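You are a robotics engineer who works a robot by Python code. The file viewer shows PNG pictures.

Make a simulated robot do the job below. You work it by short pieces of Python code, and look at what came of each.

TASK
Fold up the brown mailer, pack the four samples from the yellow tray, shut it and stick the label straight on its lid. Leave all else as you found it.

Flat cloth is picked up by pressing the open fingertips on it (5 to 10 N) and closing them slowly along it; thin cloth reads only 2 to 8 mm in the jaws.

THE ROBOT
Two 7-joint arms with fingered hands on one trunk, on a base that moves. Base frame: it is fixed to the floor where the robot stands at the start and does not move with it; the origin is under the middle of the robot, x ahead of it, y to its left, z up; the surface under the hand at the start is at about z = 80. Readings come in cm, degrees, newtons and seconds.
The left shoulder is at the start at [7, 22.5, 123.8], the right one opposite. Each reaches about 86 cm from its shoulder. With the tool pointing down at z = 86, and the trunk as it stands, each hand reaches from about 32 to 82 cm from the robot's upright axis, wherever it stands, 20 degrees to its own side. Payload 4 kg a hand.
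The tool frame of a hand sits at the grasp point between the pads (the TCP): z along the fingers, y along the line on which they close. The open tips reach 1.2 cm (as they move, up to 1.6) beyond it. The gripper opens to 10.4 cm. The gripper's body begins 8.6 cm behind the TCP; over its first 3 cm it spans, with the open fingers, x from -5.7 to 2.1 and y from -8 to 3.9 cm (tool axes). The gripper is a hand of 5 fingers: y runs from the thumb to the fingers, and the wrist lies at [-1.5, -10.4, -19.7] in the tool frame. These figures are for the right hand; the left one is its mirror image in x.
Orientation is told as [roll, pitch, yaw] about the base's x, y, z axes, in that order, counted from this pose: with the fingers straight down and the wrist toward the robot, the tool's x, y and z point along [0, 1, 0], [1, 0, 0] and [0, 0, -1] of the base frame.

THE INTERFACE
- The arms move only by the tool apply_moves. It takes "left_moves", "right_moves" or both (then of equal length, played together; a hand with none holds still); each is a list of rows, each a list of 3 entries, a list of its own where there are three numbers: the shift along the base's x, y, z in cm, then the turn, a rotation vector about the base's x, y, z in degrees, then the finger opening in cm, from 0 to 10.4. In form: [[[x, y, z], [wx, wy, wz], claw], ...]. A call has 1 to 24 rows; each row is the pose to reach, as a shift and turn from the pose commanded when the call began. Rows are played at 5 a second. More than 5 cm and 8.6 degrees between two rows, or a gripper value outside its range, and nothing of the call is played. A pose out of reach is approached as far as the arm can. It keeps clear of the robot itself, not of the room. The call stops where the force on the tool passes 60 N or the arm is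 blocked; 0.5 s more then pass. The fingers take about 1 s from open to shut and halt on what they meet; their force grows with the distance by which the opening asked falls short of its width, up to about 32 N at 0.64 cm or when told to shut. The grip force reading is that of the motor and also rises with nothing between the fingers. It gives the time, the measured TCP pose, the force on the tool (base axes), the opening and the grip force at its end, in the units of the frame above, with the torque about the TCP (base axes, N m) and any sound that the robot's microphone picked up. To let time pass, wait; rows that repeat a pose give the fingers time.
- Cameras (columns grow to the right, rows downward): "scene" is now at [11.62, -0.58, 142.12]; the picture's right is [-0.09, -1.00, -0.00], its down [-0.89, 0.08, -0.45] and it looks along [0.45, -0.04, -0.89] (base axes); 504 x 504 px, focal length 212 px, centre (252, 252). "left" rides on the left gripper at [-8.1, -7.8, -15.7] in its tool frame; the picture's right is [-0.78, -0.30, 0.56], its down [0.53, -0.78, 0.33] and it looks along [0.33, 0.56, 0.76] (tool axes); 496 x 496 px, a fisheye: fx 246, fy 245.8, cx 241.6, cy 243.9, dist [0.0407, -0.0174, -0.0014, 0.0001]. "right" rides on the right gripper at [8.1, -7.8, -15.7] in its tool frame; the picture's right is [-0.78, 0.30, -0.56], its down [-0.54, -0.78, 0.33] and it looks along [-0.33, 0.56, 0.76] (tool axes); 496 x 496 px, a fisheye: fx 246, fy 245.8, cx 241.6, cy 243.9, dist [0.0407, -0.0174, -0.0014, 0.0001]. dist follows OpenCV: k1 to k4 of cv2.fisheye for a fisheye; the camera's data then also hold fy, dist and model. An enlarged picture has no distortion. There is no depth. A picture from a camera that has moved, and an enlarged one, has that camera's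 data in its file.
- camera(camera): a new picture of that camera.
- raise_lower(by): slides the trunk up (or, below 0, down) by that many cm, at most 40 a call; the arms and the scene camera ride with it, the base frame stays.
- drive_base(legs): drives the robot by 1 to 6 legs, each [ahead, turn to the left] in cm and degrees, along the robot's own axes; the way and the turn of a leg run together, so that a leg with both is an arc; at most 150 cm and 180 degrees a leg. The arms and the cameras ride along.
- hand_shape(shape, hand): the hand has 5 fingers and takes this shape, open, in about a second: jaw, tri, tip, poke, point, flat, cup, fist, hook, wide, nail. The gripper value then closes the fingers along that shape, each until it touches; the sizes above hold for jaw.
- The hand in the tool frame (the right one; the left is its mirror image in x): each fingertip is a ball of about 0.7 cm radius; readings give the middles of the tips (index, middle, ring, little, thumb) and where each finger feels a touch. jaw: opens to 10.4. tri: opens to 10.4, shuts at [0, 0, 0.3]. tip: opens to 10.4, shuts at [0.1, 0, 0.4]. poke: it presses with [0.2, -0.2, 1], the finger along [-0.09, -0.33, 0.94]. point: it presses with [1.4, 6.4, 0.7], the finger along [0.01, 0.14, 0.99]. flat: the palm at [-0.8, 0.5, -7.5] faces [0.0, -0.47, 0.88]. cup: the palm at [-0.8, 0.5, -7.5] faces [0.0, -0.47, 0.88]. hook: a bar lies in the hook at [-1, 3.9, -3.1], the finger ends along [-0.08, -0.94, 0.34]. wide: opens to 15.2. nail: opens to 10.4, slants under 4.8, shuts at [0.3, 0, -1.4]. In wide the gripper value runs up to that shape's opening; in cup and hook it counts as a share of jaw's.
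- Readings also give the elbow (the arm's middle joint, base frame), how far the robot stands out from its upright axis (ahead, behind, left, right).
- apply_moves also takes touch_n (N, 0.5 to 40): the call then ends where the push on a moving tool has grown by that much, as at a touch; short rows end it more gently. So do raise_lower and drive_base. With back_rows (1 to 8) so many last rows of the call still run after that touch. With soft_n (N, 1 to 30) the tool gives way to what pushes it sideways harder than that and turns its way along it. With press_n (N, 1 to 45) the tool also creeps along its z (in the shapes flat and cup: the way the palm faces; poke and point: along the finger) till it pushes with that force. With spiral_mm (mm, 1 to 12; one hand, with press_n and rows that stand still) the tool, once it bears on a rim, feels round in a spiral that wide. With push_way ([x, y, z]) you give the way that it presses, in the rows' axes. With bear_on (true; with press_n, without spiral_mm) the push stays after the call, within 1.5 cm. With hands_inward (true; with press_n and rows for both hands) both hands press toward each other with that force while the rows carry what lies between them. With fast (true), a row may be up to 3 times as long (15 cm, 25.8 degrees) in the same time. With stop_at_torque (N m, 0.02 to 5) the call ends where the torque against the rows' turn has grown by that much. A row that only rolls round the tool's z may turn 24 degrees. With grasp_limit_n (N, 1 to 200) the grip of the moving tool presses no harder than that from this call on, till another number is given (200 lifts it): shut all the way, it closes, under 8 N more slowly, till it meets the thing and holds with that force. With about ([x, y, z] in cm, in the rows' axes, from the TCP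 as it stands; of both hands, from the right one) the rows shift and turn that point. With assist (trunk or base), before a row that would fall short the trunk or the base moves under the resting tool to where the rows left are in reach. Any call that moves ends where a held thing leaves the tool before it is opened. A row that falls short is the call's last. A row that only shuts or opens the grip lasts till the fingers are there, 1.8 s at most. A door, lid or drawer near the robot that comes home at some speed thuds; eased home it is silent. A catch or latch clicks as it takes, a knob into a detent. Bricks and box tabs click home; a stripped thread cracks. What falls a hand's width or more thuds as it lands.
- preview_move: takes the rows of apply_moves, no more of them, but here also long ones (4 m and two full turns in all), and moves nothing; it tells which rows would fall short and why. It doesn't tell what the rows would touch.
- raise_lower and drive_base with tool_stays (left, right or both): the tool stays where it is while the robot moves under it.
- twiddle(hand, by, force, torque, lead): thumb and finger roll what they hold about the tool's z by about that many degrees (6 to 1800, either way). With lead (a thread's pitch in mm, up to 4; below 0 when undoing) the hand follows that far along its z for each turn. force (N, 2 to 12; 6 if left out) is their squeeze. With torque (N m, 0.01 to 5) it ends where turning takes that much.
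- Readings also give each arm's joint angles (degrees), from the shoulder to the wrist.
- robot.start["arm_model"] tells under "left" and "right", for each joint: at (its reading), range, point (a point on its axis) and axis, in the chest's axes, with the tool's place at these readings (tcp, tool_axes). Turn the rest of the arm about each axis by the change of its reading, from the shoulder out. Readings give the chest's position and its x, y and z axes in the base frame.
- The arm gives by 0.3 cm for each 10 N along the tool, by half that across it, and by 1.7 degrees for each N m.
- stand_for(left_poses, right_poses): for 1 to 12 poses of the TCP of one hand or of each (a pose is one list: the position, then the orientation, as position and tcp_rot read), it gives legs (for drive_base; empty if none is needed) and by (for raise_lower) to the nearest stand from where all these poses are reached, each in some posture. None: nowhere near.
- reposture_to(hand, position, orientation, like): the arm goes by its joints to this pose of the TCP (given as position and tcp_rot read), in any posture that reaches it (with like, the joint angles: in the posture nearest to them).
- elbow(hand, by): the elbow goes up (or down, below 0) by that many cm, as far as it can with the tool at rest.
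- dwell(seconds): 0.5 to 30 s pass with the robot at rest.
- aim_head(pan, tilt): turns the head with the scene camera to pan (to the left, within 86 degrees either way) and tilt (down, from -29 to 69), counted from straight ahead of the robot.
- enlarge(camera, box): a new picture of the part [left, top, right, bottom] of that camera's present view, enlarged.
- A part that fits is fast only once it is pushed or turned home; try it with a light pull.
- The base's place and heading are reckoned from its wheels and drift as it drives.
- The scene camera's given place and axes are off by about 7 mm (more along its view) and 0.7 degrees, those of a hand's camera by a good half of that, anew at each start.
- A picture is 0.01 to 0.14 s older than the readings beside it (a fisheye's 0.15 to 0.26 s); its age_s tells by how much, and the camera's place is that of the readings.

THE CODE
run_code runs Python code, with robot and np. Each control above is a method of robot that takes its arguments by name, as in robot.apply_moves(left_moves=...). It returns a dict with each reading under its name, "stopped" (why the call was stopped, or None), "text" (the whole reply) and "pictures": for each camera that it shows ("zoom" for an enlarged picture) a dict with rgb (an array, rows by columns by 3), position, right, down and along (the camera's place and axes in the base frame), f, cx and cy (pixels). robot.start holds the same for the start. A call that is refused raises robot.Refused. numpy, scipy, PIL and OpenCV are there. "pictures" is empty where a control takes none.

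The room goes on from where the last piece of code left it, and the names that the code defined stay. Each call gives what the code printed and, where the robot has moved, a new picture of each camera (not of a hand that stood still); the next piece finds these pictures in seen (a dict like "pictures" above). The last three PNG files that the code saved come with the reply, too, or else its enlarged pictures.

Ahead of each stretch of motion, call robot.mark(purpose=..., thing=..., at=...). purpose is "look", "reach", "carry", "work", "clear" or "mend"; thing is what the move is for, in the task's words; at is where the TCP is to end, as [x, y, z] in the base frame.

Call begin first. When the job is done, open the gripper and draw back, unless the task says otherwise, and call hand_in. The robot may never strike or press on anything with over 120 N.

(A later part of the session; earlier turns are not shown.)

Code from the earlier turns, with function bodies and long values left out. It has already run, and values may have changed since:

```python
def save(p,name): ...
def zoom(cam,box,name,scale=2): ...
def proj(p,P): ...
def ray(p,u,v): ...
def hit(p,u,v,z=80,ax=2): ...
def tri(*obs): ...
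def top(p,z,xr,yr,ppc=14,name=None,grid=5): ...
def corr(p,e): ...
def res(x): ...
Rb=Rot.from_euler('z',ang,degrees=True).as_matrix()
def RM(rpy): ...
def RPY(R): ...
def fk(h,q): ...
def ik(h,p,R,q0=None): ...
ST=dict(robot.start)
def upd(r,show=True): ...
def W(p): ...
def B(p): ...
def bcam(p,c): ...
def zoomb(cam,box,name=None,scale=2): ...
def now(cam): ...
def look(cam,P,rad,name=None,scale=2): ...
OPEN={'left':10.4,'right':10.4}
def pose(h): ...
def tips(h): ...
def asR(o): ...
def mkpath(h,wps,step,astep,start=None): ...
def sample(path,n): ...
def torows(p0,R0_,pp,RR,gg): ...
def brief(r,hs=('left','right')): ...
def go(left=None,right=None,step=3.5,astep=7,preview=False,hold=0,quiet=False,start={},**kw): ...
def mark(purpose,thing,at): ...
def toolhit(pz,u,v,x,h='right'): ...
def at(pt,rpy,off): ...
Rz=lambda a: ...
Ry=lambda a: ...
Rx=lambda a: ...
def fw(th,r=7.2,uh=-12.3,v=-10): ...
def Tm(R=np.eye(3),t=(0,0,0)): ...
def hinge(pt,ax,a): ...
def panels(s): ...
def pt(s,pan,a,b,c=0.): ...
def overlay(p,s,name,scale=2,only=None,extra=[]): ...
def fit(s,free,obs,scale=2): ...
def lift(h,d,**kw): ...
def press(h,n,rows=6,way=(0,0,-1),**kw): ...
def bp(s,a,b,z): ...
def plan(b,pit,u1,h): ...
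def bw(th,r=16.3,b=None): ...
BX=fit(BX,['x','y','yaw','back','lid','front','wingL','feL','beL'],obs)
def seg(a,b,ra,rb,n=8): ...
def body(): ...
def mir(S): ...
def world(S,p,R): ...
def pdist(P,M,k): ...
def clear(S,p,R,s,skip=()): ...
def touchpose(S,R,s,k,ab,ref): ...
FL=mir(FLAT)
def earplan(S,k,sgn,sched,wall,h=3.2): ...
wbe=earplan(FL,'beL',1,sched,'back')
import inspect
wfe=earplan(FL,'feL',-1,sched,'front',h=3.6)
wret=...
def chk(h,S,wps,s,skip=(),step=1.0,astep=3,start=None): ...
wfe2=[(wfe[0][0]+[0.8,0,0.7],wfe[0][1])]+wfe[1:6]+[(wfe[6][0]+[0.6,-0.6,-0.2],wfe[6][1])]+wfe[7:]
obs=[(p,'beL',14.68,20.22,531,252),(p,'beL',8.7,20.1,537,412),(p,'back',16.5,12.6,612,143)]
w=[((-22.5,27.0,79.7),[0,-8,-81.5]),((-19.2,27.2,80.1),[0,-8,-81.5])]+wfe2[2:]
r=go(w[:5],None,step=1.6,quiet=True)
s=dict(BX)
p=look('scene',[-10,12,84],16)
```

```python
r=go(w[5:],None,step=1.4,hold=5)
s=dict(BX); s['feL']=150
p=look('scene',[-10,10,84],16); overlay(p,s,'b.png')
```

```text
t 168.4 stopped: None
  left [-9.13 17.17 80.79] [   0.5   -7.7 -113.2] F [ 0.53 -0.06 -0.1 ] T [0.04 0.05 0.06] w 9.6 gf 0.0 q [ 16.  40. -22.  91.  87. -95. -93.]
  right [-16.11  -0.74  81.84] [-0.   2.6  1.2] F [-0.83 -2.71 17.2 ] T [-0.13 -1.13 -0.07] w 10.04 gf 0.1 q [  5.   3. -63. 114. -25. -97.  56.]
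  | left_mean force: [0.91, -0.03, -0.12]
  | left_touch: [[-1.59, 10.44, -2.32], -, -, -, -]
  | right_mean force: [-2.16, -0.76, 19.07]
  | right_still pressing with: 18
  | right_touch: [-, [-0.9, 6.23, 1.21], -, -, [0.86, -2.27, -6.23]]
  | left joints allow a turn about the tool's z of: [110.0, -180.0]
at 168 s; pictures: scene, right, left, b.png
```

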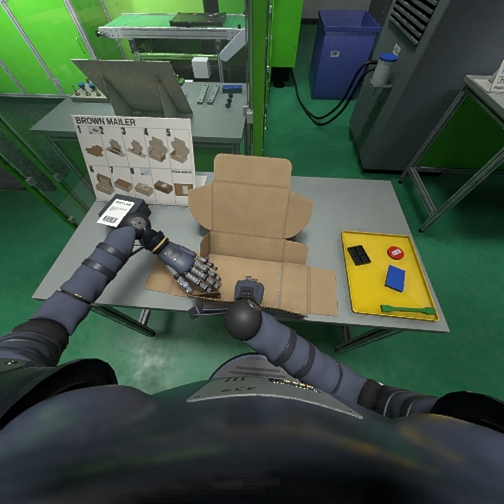

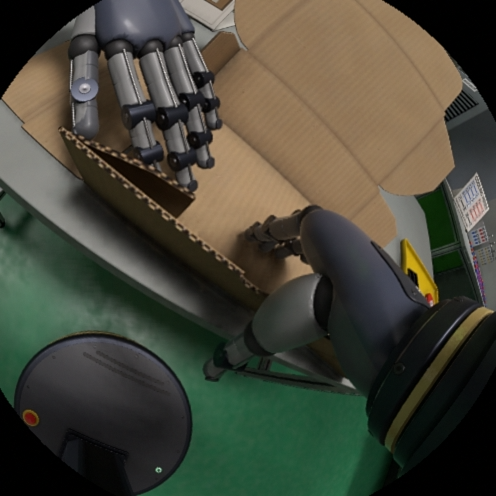

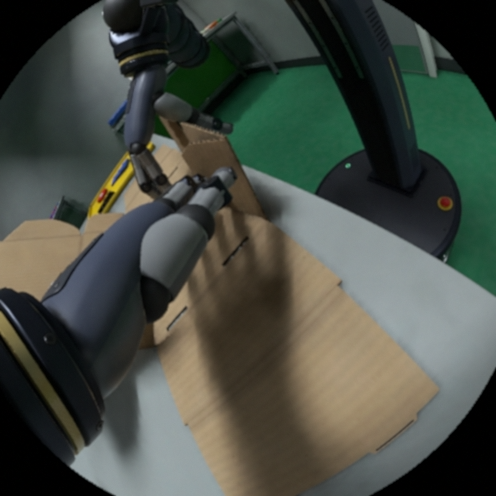

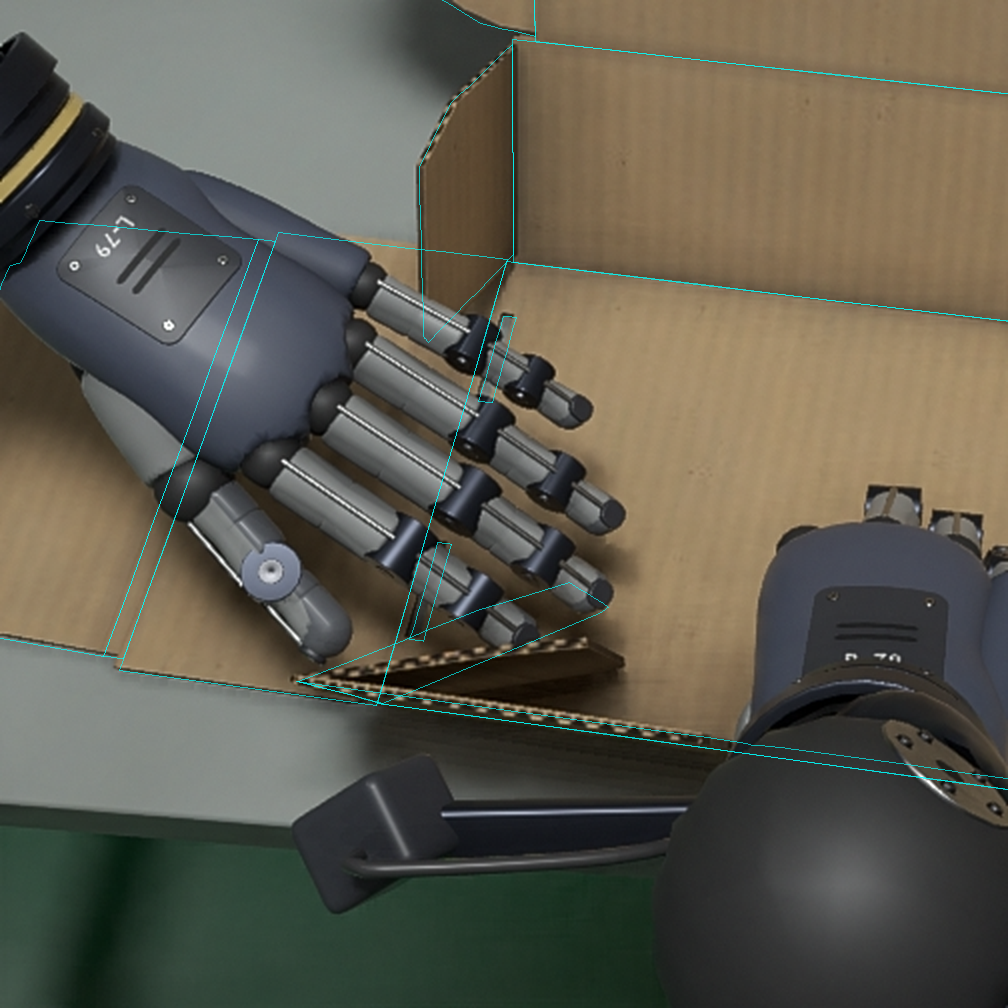

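```python
print(type(FL), [np.shape(x) for x in FL] if isinstance(FL,(tuple,list)) else np.shape(FL))
S=np.array(FL) if not isinstance(FL,tuple) else np.c_[FL[0],FL[1]]
for i in range(5): print(i, S[i*12:(i+1)*12][[0,3,6,9,11]].round(2).tolist())
print(S[60:].round(1).tolist()[:40])
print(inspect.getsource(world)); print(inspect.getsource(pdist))
print(ST['left_fingertips'] if 'left_fingertips' in ST else [k for k in ST])
print([ (j['at'],j['range']) for j in robot.start['arm_model']['left']['joints']] if 'joints' in robot.start['arm_model']['left'] else robot.start['arm_model']['left'])
```

```text
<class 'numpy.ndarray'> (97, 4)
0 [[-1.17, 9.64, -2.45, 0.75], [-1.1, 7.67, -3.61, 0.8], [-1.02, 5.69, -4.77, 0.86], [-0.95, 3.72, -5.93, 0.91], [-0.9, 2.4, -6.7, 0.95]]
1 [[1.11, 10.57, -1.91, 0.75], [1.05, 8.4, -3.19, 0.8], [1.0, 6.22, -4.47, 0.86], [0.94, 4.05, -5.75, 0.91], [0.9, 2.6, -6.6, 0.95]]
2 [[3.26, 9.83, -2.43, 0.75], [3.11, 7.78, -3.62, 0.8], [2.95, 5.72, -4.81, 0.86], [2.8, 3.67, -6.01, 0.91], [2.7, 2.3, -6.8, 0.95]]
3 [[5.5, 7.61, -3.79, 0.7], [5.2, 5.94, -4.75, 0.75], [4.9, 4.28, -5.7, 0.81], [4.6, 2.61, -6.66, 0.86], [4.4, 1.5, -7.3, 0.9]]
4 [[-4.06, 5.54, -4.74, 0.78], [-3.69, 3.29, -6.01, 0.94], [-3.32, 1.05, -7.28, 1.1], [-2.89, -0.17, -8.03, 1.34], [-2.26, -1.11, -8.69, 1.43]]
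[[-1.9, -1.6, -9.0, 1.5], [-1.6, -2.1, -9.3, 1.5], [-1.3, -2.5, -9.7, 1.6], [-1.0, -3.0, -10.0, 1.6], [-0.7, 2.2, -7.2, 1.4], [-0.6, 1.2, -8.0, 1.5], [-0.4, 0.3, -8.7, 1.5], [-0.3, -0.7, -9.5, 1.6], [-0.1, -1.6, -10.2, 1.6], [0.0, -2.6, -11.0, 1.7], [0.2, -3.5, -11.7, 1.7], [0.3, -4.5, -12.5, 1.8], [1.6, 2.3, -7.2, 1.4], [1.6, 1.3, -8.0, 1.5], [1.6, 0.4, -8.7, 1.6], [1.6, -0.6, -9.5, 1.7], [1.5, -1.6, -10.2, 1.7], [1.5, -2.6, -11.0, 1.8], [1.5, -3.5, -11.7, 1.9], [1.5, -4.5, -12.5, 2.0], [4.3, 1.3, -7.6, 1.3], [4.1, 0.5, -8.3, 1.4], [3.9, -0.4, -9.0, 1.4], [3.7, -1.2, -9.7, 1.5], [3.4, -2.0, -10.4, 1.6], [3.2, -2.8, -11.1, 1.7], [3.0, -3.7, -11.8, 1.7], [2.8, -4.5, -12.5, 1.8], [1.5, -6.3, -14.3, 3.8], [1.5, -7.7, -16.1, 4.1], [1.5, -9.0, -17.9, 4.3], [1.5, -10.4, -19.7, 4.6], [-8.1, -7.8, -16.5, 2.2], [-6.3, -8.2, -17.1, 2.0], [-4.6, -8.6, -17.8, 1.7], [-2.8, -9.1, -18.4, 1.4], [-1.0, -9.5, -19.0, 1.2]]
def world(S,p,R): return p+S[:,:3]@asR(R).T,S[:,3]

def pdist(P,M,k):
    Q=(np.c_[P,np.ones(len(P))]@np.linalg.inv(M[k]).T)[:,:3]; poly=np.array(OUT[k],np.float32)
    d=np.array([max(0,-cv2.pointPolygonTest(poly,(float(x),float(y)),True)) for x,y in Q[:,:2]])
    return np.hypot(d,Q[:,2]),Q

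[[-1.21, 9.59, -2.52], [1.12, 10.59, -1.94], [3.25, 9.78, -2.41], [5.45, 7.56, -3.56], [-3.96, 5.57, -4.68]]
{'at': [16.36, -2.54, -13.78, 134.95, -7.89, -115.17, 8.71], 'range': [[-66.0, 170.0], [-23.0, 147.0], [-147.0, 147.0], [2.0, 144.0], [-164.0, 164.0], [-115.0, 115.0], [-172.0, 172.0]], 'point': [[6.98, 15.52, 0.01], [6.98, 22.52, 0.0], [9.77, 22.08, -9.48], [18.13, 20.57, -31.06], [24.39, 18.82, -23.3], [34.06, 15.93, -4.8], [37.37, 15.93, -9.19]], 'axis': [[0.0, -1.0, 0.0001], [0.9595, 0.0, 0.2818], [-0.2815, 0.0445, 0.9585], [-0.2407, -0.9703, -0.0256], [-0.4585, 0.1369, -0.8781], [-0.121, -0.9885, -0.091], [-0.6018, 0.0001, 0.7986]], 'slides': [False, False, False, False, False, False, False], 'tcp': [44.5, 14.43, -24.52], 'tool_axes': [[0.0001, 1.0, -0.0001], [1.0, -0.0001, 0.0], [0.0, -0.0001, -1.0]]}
at 168 s; pictures: none, as the robot has not moved
```

```python
REF=np.array([2.0,5.0,-5.2]); oH=[0,-24,-93.5]
def earc(phi,h,r): 
    f=np.radians(phi); return 8.2+h*np.cos(f)-r*np.sin(f), 80.1+h*np.sin(f)+r*np.cos(f)
hov=at(bp(BX,5.2,12.9,91.6),oH,REF)
p0,R0=pose('left')
w=[(p0+[0.5,1.6,1.6],[0,-10,-108],None,1.8),(p0+[0.8,2.2,4.6],[0,-16,-102],None,2.2),(at(bp(BX,1.0,12.9,92.0),[0,-22,-96],REF),[0,-22,-96]),(hov,oH)]
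s=dict(BX); s['feL']=90
print(hov); chk('left',FL,w,s,skip=('feL',))
fin=at(bp(BX,0,12.8,88.7),oH,REF)
go(w+[(fin,oH)],None,preview=True)
```

```text
[-3.58 15.64 84.82]
[('wingL', (-1.6, [-1.6, 10.9, 86.5])), ('tuck', (1.1, [-1.5, 10.8, 86.5])), ('lid', (1.5, [-1.5, 10.8, 86.5])), ('beL', (1.9, [-9.0, 17.7, 81.2])), ('table', (3.2, [-9.0, 17.7, 81.2]))]
10 rows; every row is in reach
left fingertips at the last pose, as now bent (base frame): [[39.5, -1.4, 89.6], [41.3, -3.3, 89.4], [43.7, -3.1, 89.5], [46.6, -1.4, 89.7], [38.4, 3.8, 89.9]]
at 169 s; pictures: scene
```

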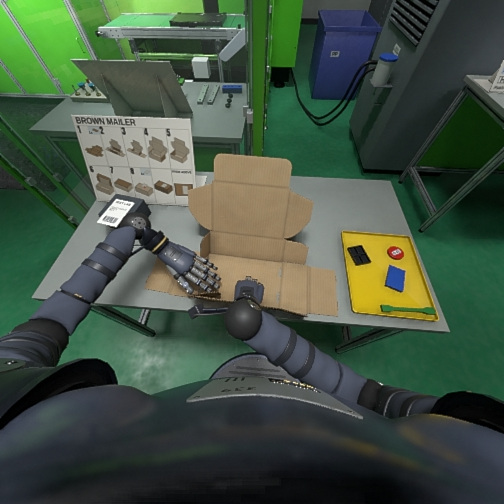

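```python
for x in w: print(x)
pa=mkpath('left',w,3.5,7); pp,RR,gg=sample(pa,8); print(pp.round(1))
print(pose('left'))
```

```text
(array([-8.63, 18.77, 82.39]), [0, -10, -108], None, 1.8)
(array([-8.33, 19.37, 85.39]), [0, -16, -102], None, 2.2)
(array([-1.49, 10.77, 86.54]), [0, -22, -96])
(array([-3.58, 15.64, 84.82]), [0, -24, -93.5])
[[-8.7 18.5 81.9]
 [-8.5 19.1 83.7]
 [-8.3 19.3 85.5]
 [-6.4 17.2 86. ]
 [-3.6 13.5 86.4]
 [-1.6 10.9 86.5]
 [-1.9 11.8 86.1]
 [-3.6 15.6 84.8]]
(array([-9.13, 17.17, 80.79]), array([[-0.72, -0.68, -0.14],
       [-0.68,  0.73, -0.04],
       [ 0.13,  0.07, -0.99]]))
at 169 s; pictures: none, as the robot has not moved
```

```python
print(asR([0,-22,-96]).round(3)); print(asR([0,-22,-96.]).round(3)); print(asR([0,-22,-96])@REF, bp(BX,1.0,12.9,92.0), at(bp(BX,1.0,12.9,92.0),[0,-22,-96],REF), REF)
```

```text
[[-0.48 -0.86 -0.16]
 [-0.8   0.51 -0.32]
 [ 0.35 -0.02 -0.94]]
[[-0.48 -0.86 -0.16]
 [-0.8   0.51 -0.32]
 [ 0.35 -0.02 -0.94]]
[-4.44  2.55  5.46] [-5.92 13.32 92.  ] [-1.49 10.77 86.54] [ 2.   5.  -5.2]
at 169 s; pictures: none, as the robot has not moved
```

```python
R0=np.array([[0,1,0],[1,0,0],[0,0,-1.]])
print(RPY(pose('left')[1]),RPY(pose('right')[1]))
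pl=pose('left')[0]
hov=at(bp(BX,5.2,12.9,91.6),oH,REF)
w=[(pl+[0.5,1.0,1.6],[0,-10,-108],None,1.8),(pl+[0.9,0.6,4.0],[0,-16,-102],None,2.2),(at(bp(BX,1.5,12.9,92.0),[0,-22,-96],REF),[0,-22,-96]),(hov,oH)]
for x in w: print(x)
chk('left',FL,w,s,skip=('feL',))
fin=at(bp(BX,0,12.8,88.7),oH,REF)
r=go(w+[(fin,oH)],None,preview=True)
```

```text
[   0.5    -7.7  -113.17] [-0.    2.6   1.23]
(array([-8.63, 18.17, 82.39]), [0, -10, -108], None, 1.8)
(array([-8.23, 17.77, 84.79]), [0, -16, -102], None, 2.2)
(array([-7.13, 16.18, 85.31]), [0, -22, -96])
(array([-3.58, 15.64, 84.82]), [0, -24, -93.5])
[('beL', (1.0, [-3.6, 15.6, 84.8])), ('front', (1.6, [-9.0, 17.5, 81.2])), ('floor', (3.7, [-9.0, 17.5, 81.2])), ('table', (3.9, [-9.0, 17.5, 81.2])), ('lid', (5.0, [-3.6, 15.6, 84.8]))]
7 rows; every row is in reach
left fingertips at the last pose, as now bent (base frame): [[34.7, 5.2, 88.2], [36.5, 3.3, 88.0], [38.9, 3.5, 88.1], [41.7, 5.1, 88.3], [33.5, 10.4, 88.5]]
at 169 s; pictures: scene
```

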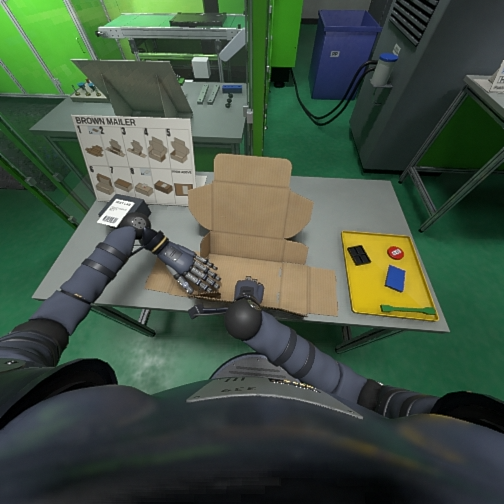

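```python
mark('reach','left ears of the mailer',hov)
r=go(w,None,step=2.5)
s=dict(BX); s['feL']=90
p=look('scene',[-7,10,85],15); overlay(p,s,'b.png')
pR=look('right',bp(BX,-2,12.6,86),11); overlay(pR,s,'a.png')
```

```text
t 170.2 stopped: None
  left [-3.56 15.62 84.75] [ -0.2 -24.3 -93.9] F [ 0.9   0.14 -0.3 ] T [-0.01 -0.   -0.03] w 9.6 gf 0.1 q [ 17.  36. -13.  82.  99. -90. -87.]
  right [-16.09  -0.74  81.84] [0.1 2.7 1.1] F [-0.21 -0.37 17.6 ] T [-0.15 -1.15 -0.07] w 10.04 gf 0.0 q [  5.   3. -63. 114. -25. -97.  56.]
  | right_still pressing with: 18
  | right_touch: [-, [-1.04, 6.12, 1.19], -, -, [0.85, -1.98, -6.19]]
  | left joints allow a turn about the tool's z of: [110.0, -160.0]
at 170 s; pictures: scene, left, b.png, a.png
```

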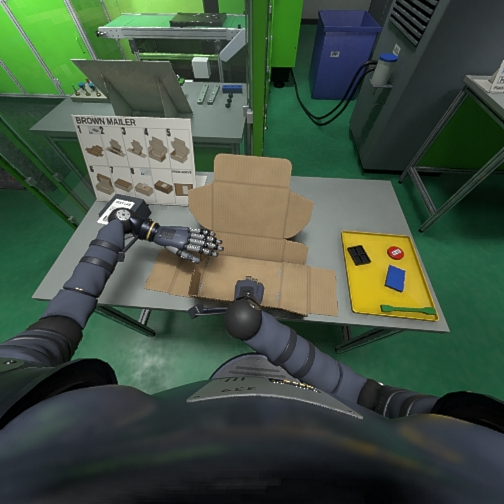

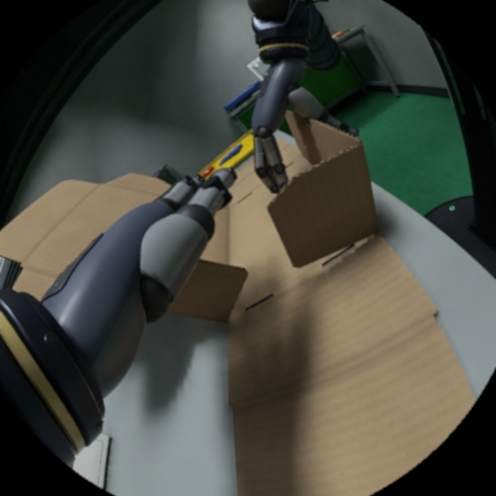

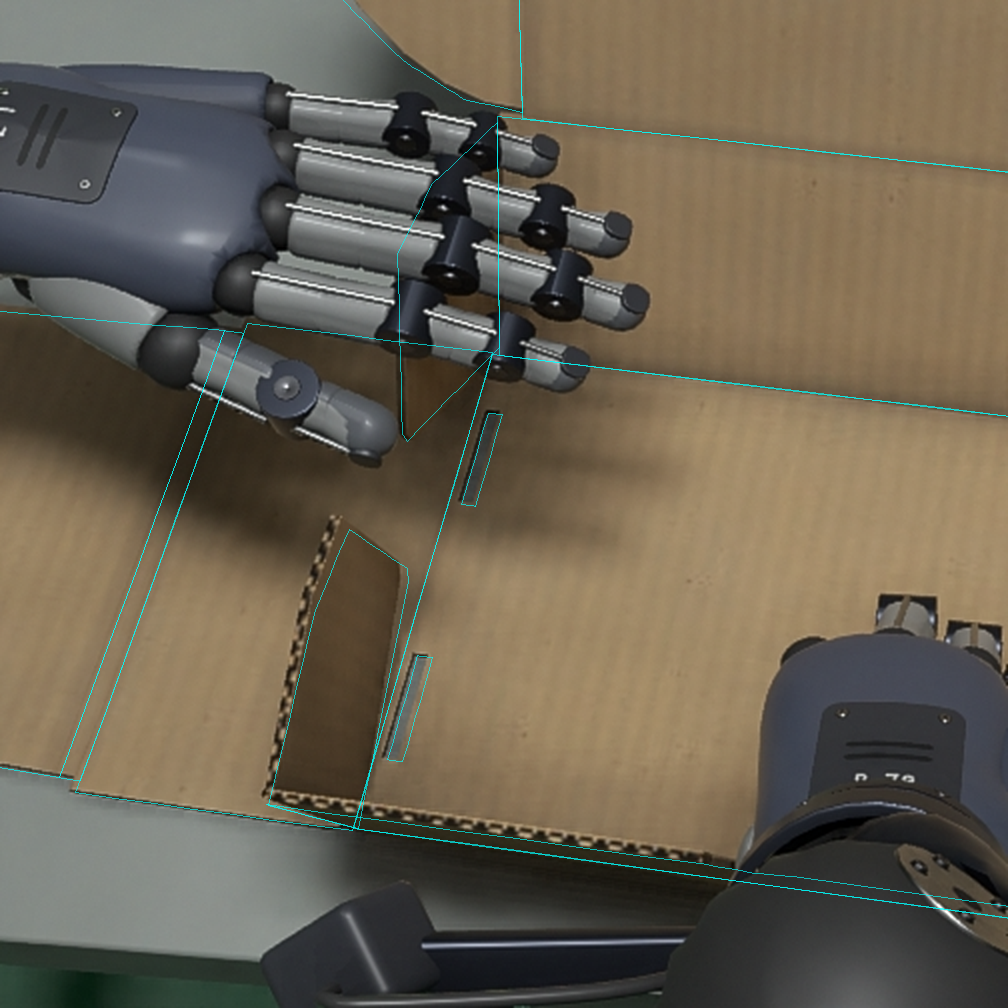

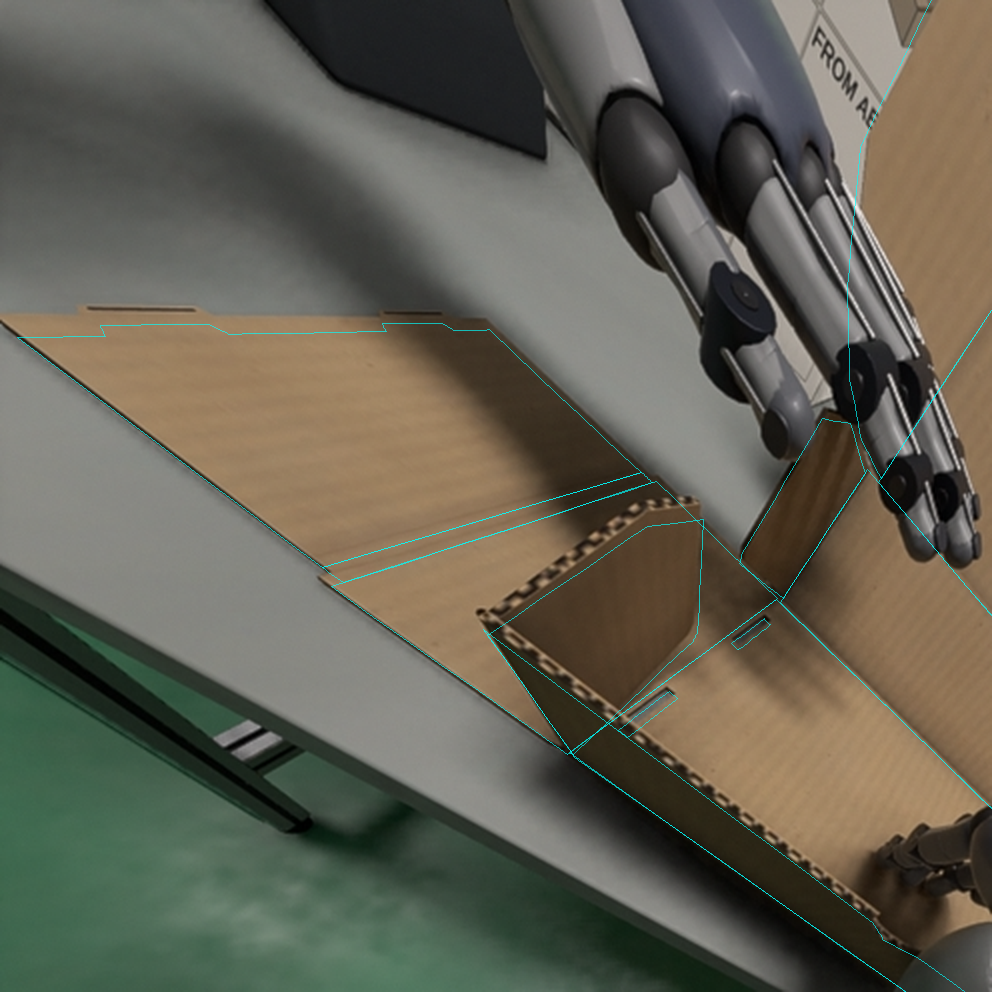

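```python
def rowsrel(ds,ops,ws=None): return [[[float(x) for x in Rb@np.array(d,float)],[float(x) for x in (Rb@np.array(ws[i],float) if ws else np.zeros(3))],float(o)] for i,(d,o) in enumerate(zip(ds,ops))]
ea=Rz(BX['yaw'])@[1,0,0]; eb=Rz(BX['yaw'])@[0,1,0]
mark('work','front wall of the mailer',pose('right')[0]+1.7*ea)
fr=np.r_[np.linspace(0,1,6)[1:],1,1]
r=robot.apply_moves(right_moves=rowsrel([1.7*f*ea for f in fr],[10.4-3.4*f for f in fr]),press_n=16,push_way=[0,0,-1],bear_on=True); upd(r,False); OPEN['right']=7.0; brief(r,['right'])
s=dict(BX); s['feL']=88; s['front']=90
p=look('scene',[-9,8,85],13); overlay(p,s,'b.png')
pL=look('left',bp(BX,-5,10,85),10); overlay(pL,s,'a.png')
```

```text
t 172.1 stopped: None
  right [-14.44  -0.85  81.69] [0.3 3.7 1.4] F [ 0.01  2.28 16.2 ] T [-0.02 -0.65  0.02] w 7.27 gf 5.6 q [  6.   2. -61. 113. -22. -96.  54.]
  | left_mean force: [0.0, -0.3, -0.16]
  | right_mean force: [-1.74, 1.71, 16.1]
  | right_still pressing with: 16
  | right_touch: [[1.02, 5.11, 1.09], [-1.01, 4.6, 1.1], -, -, [0.79, -2.29, -6.51]]
  | right joints allow a turn about the tool's z of: [20.0, -260.0]
at 172 s; pictures: scene, right, b.png, a.png
```

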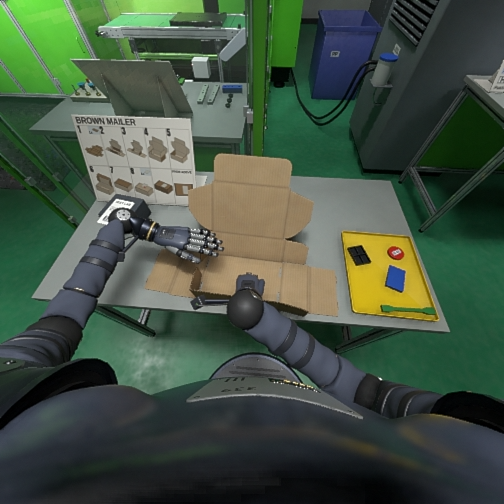

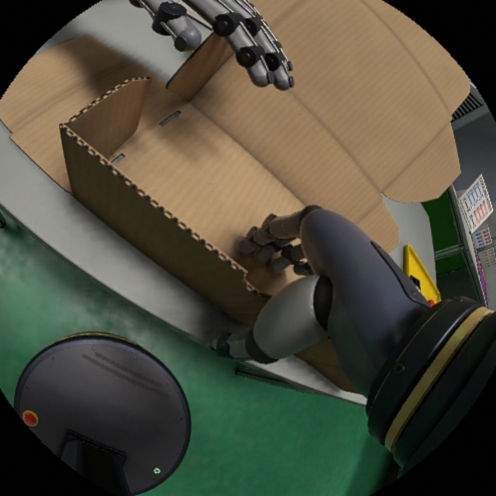

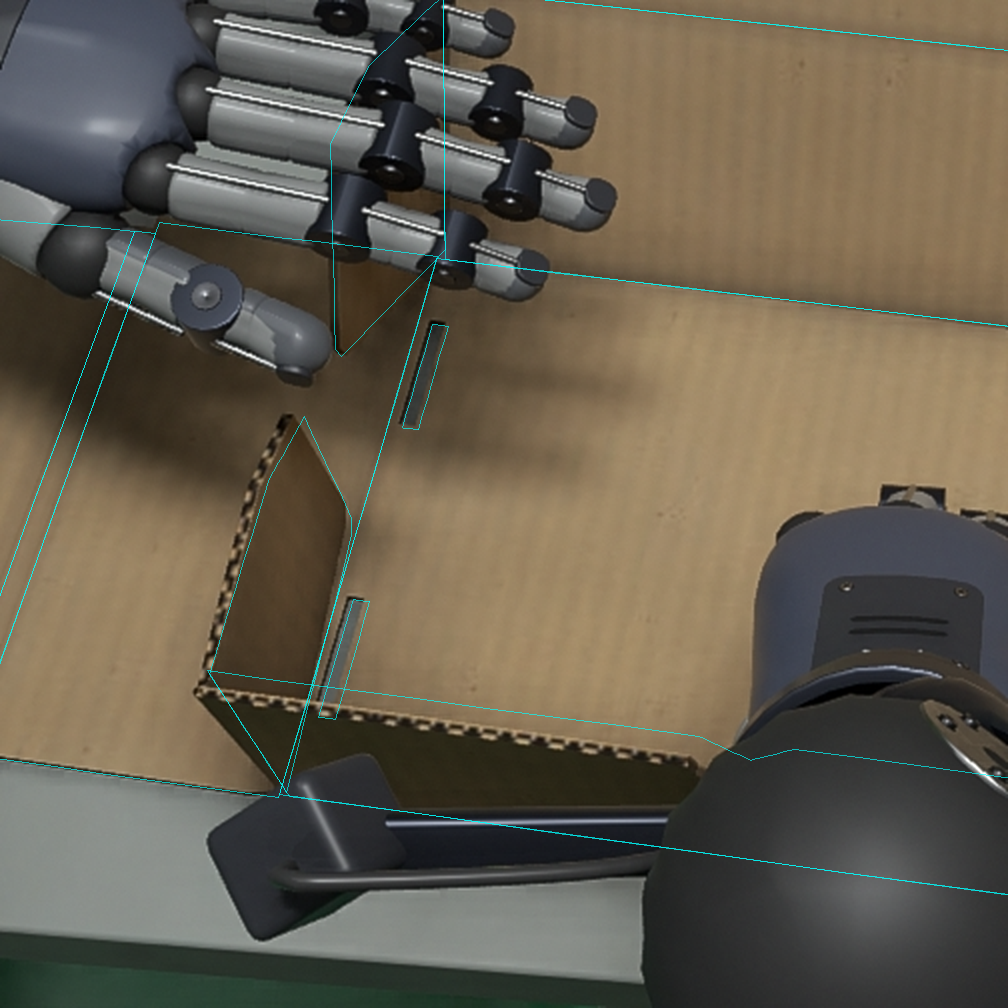

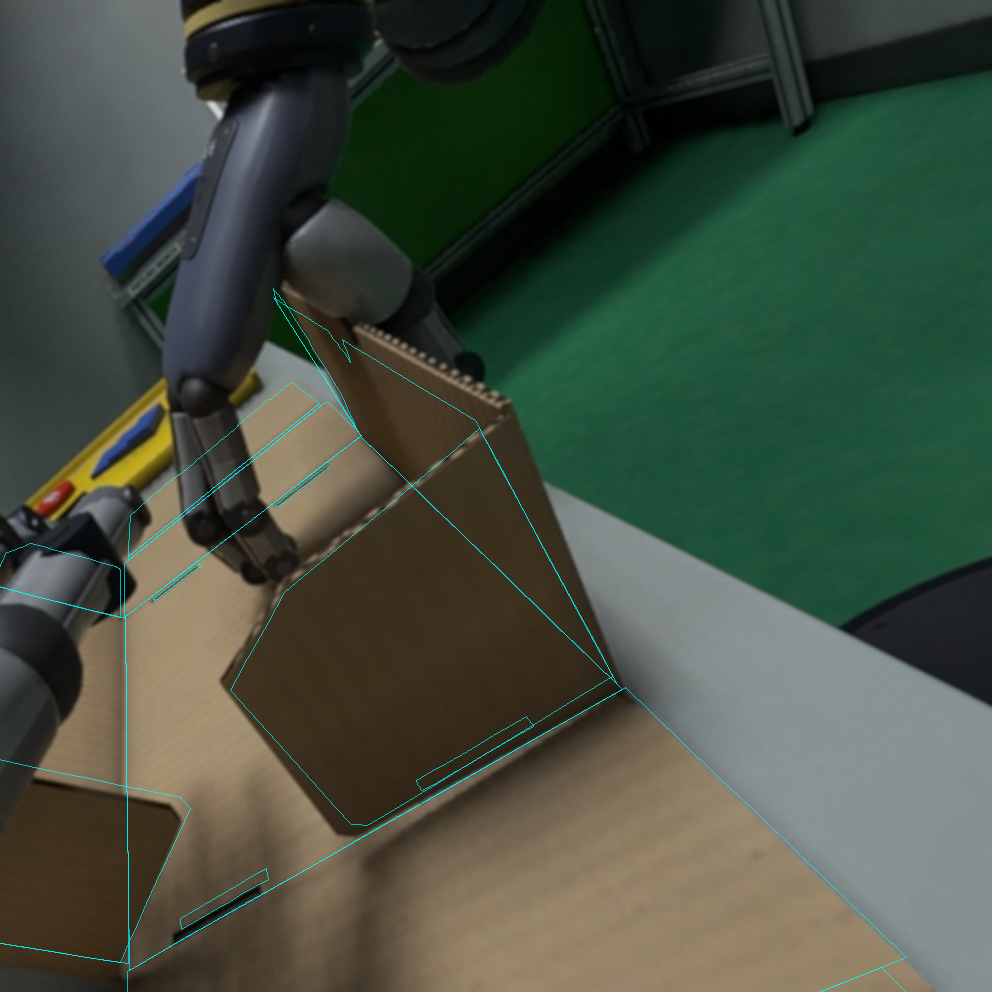

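```python
mark('work','back wall of the mailer, by its left ear',fin)
pl=pose('left')[0]
r=go([(pl+[0,0,-1.8],None)],None,step=0.45,touch_n=2.5); 
pl=pose('left')[0]; print('REF',pl+pose('left')[1]@REF, 'tips',tips('left'))
```

```text
t 173.5 stopped: None
  left [-3.56 15.53 82.91] [ -0.2 -24.3 -93.9] F [0.26 0.17 0.6 ] T [ 0.01 -0.02 -0.01] w 9.6 gf 0.1 q [ 17.  35. -14.  79.  98. -90. -90.]
  right [-14.24  -0.91  81.6 ] [0.4 3.3 1.3] F [ 3.52  1.15 16.7 ] T [ 0.05 -0.72  0.05] w 6.09 gf 0.8 q [  7.   2. -61. 113. -22. -96.  54.]
  | right_still pressing with: 16
  | right_touch: [[1.01, 4.44, 1.1], [-1.13, 4.22, 1.18], -, -, [0.84, -2.29, -6.64]]
  | left joints allow a turn about the tool's z of: [100.0, -170.0]
REF [-1.71 12.98 89.7 ] tips [[-5.21  7.86 89.11]
 [-3.03  6.62 89.03]
 [-0.84  7.4  89.12]
 [ 1.53  9.74 89.25]
 [-7.7  12.66 89.48]]
at 174 s; pictures: scene, right, left
```

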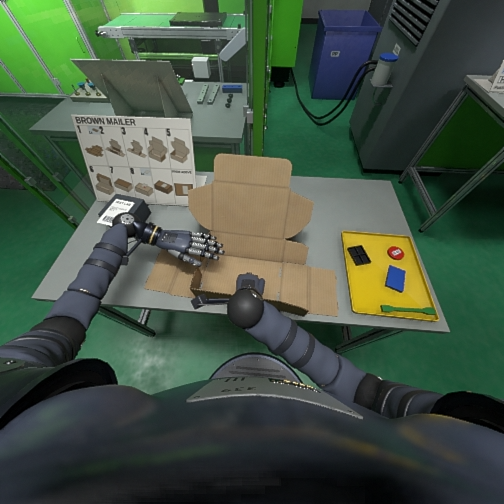

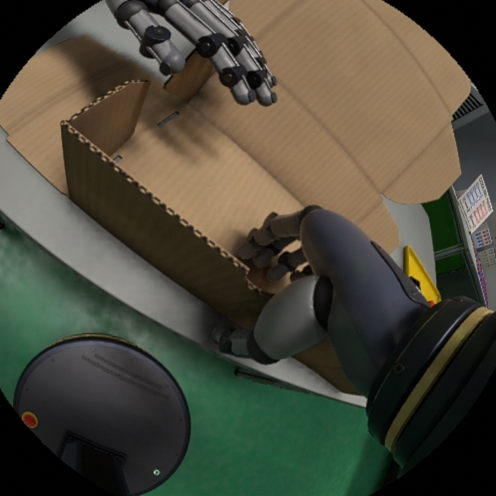

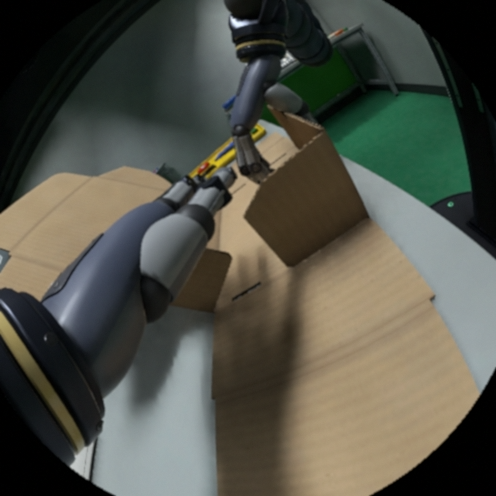

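```python
s=dict(BX); s['feL']=88; s['front']=87
p=look('scene',[-2,12,86],10); overlay(p,s,'b.png')
pL=look('left',bp(BX,6,13,86),7); overlay(pL,s,'a.png')
pR=look('right',bp(BX,6,13,87),7); overlay(pR,s,'c.png')
```

```text
at 174 s; pictures: b.png, a.png, c.png
```

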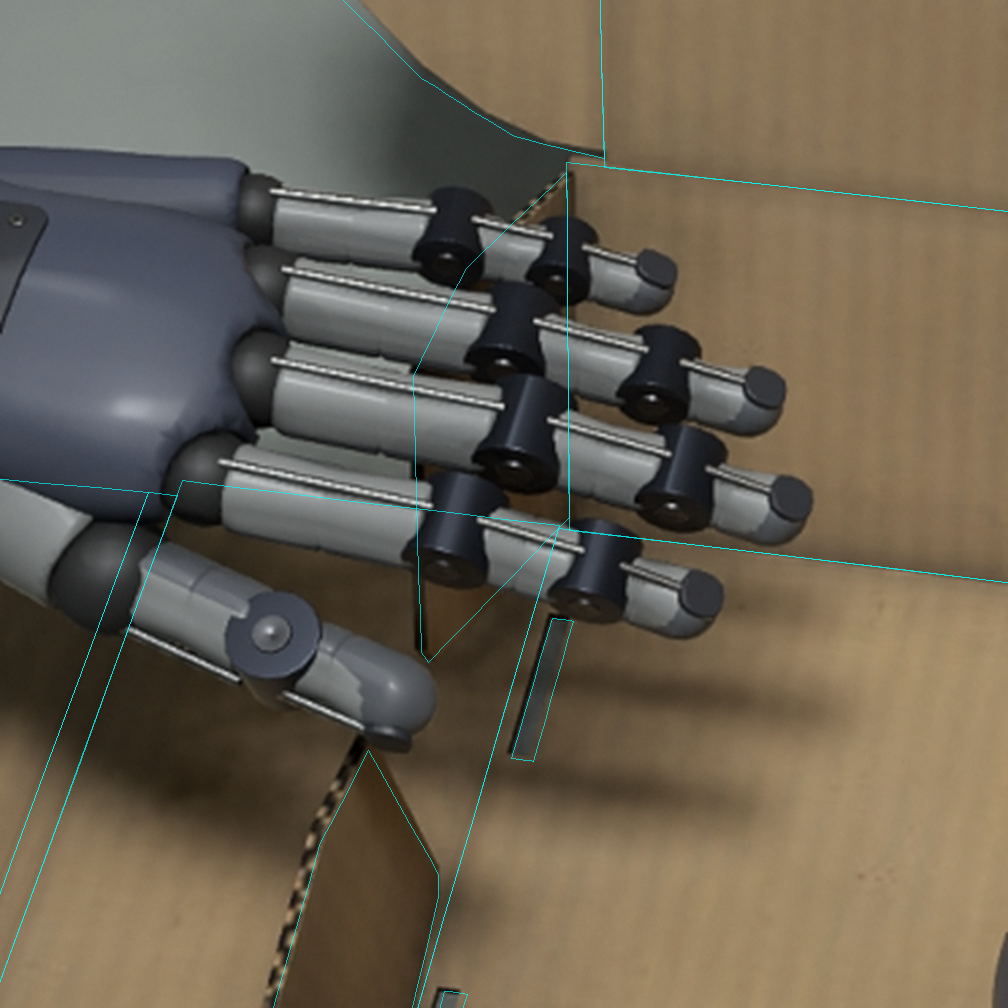

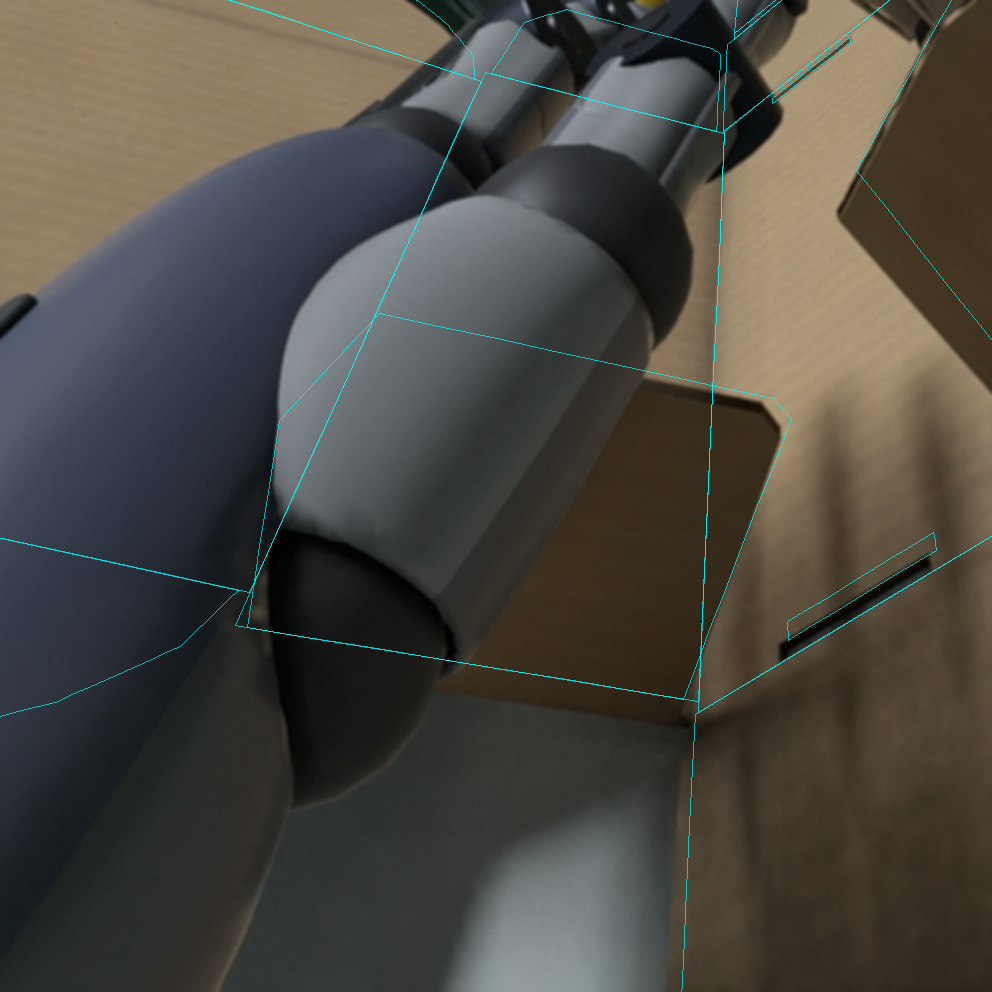

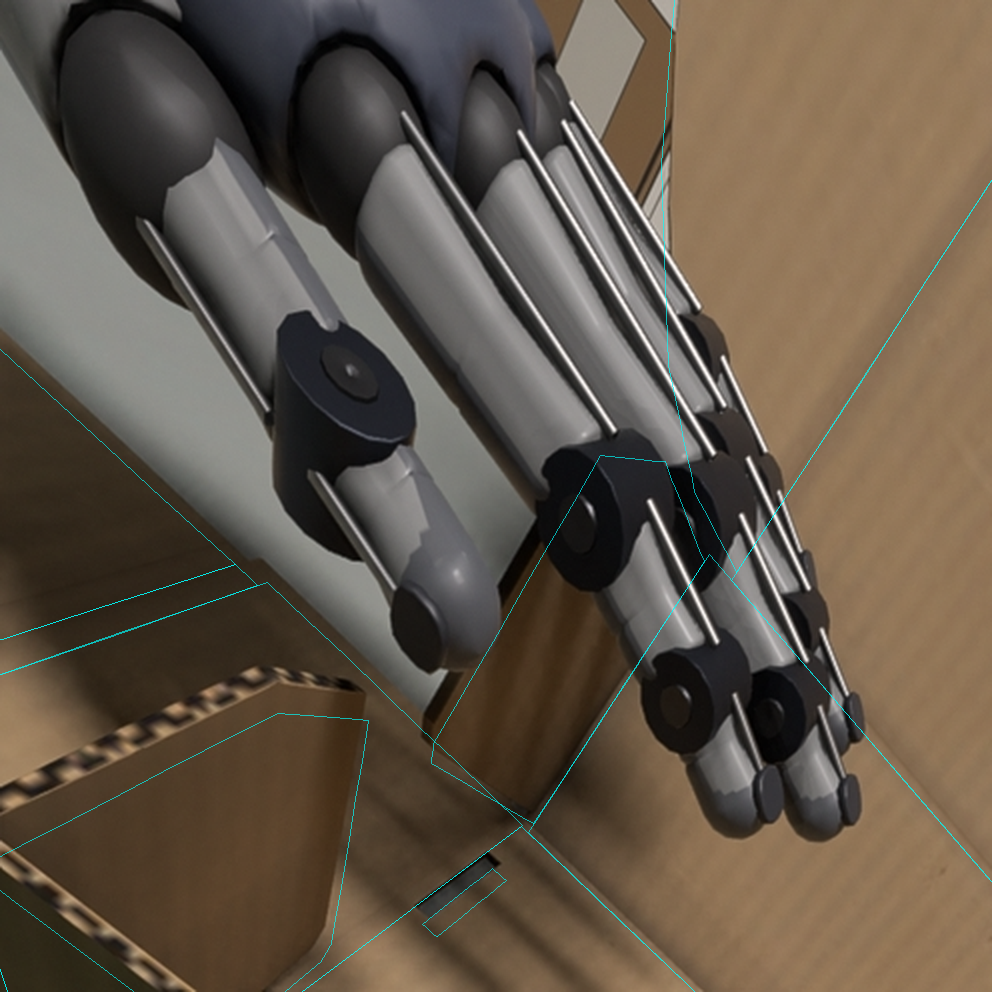

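```python
oH=[-4,-24,-93.5]
pl,Rl=pose('left'); c=pl+Rl@REF
r=go([(at(c-1.1*eb+[0,0,0.1],oH,REF),oH)],None,step=0.6,quiet=True)
r=press('left',6,rows=6)
pl,Rl=pose('left'); print('REF',pl+Rl@REF,'tips',tips('left'))
p=look('scene',[-2,12,86],10); overlay(p,s,'b.png')
```

```text
t 176.4 stopped: None
  left [-4.01 14.46 82.63] [ -3.2 -24.1 -93.8] F [-0.19 -0.05  6.9 ] T [-0.1  -0.33  0.02] w 9.6 gf 0.0 q [ 18.  34. -15.  78.  98. -90. -88.]
  | left_mean force: [-0.2, 0.07, 2.97]
  | left_still pressing with: 6
  | left_touch: [-, -, -, [5.11, 3.65, -6.21], -]
  | right_mean force: [3.48, -0.05, 16.21]
  | right_still pressing with: 16
  | right_touch: [[1.01, 4.49, 1.1], [-1.13, 4.13, 1.12], -, -, [0.79, -2.22, -6.56]]
  | left joints allow a turn about the tool's z of: [100.0, -170.0]
REF [-1.9  11.82 89.31] tips [[-5.52  6.77 88.85]
 [-3.38  5.49 88.67]
 [-1.2   6.25 88.69]
 [ 1.34  8.64 88.75]
 [-7.9  11.62 89.37]]
at 176 s; pictures: scene, left, b.png
```

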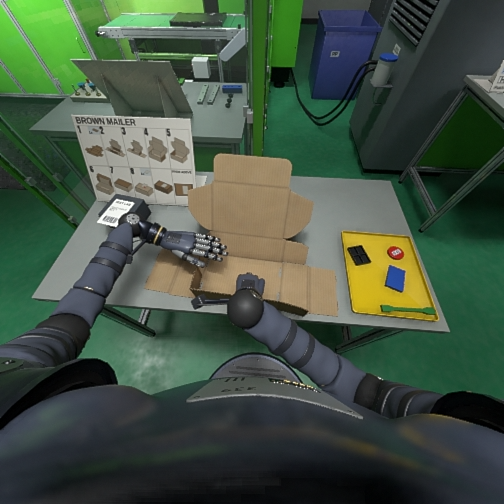

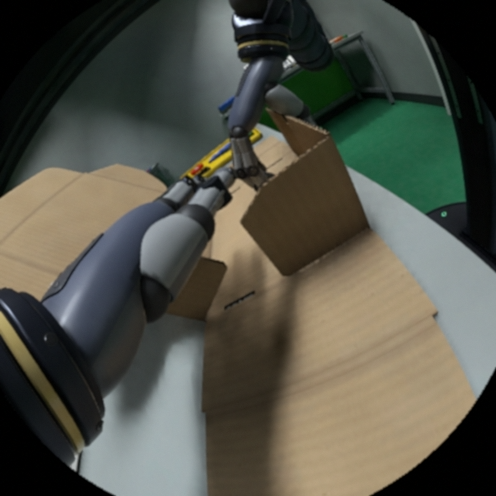

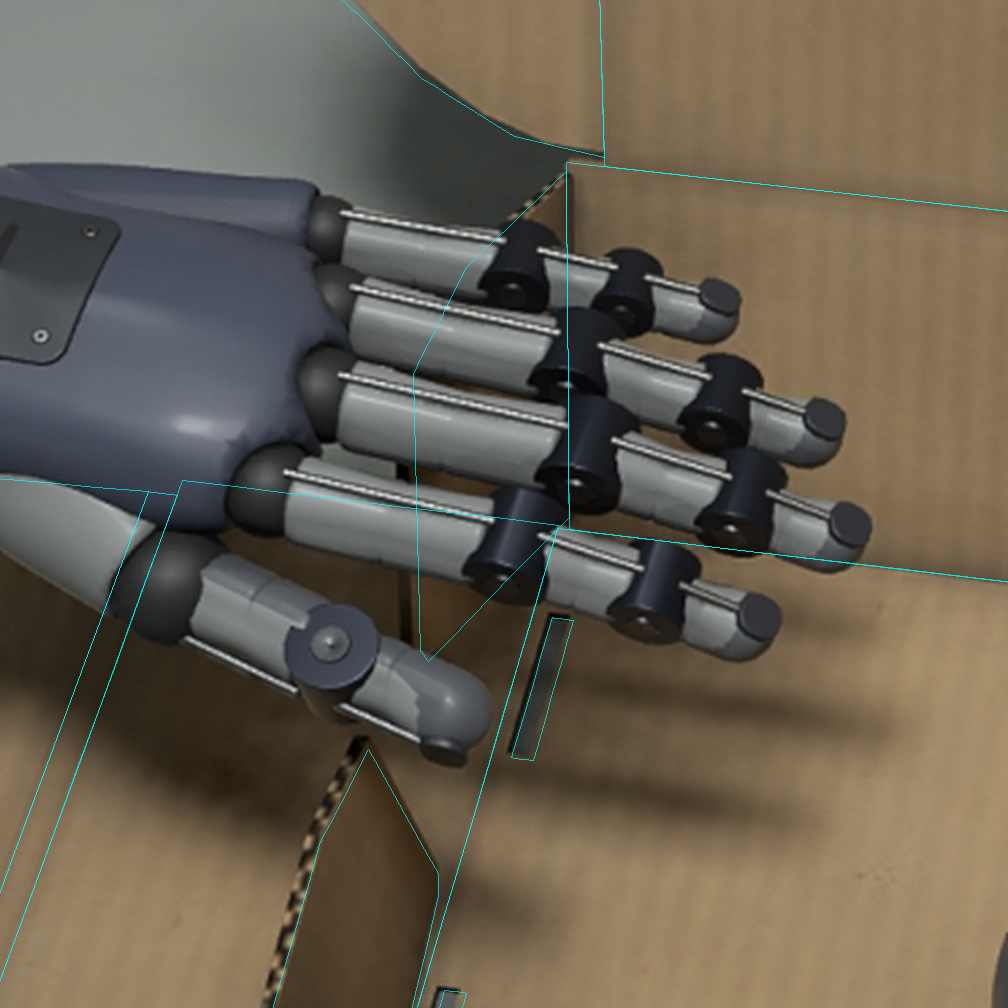

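```python
def tobox(P,s=None):
    s=s or BX; q=Rz(s['yaw']).T@(np.asarray(P,float)-[s['x'],s['y'],0]); return q
CL=np.array([5.11,3.65,-6.21]); pl,Rl=pose('left'); c=tobox(pl+Rl@CL); print('contact',c)
rad=np.hypot(c[0]-8.2,c[2]-80.1); th0=np.degrees(np.arctan2(c[2]-80.1,c[0]-8.2)); print(rad,th0)
w=[]
for f in np.linspace(0,1,7)[1:]:
    th=np.radians(th0+35*f); o=[-3.2-5.8*f,-24.1-1*f,-93.8]
    w.append((at(bp(BX,8.2+rad*np.cos(th)-0.25*f,c[1]-0.45*f,80.1+rad*np.sin(th)),o,CL),o))
print(w[-1])
r=go(w,None,step=0.6,hold=2,press_n=7,push_way=[0,0,-1],bear_on=True)
pl,Rl=pose('left'); print('contact',tobox(pl+Rl@CL),'tips',[tobox(t).round(1) for t in tips('left')])
s.update(back=90)
p=look('scene',[-6,8,86],15); overlay(p,s,'b.png')
pR=look('right',bp(BX,1,13,85),9); overlay(pR,s,'c.png')
```

```text
contact [ 8.28 13.21 89.52]
9.42023598565613 89.504385921839
(array([-10.26,  14.52,  81.48]), [np.float64(-9.0), np.float64(-25.1), -93.8])
t 179.6 stopped: None
  left [-10.24  14.48  81.7 ] [ -9.3 -25.6 -93.5] F [1.5  0.19 9.6 ] T [-0.05  0.17  0.04] w 9.6 gf 0.0 q [ 10.  36. -14.  84. 100. -92. -85.]
  right [-14.47  -0.82  81.52] [0.3 3.2 1.3] F [ 2.77  1.26 16.1 ] T [-0.02 -0.81  0.07] w 6.19 gf 0.3 q [  6.   2. -61. 113. -22. -96.  55.]
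  | left_mean force: [2.4, -0.12, 7.1]
  | left_still pressing with: 7
  | left_touch: [-, -, -, [5.15, 2.94, -6.72], [-3.0, 3.33, -5.42]]
  | right_mean force: [2.7, -0.08, 15.72]
  | right_still pressing with: 16
  | right_touch: [[1.01, 4.43, 1.09], [-1.14, 4.17, 1.1], -, -, [0.76, -2.35, -6.54]]
  | left joints allow a turn about the tool's z of: [110.0, -160.0]
contact [ 2.67 12.8  88.06] tips [array([-4.1,  6.2, 88.2]), array([-2. ,  5. , 87.8]), array([ 0.3,  5.9, 87.6]), array([ 2.5,  8.2, 87.3]), array([-6.6, 11. , 89. ])]
at 180 s; pictures: scene, left, b.png, c.png
```

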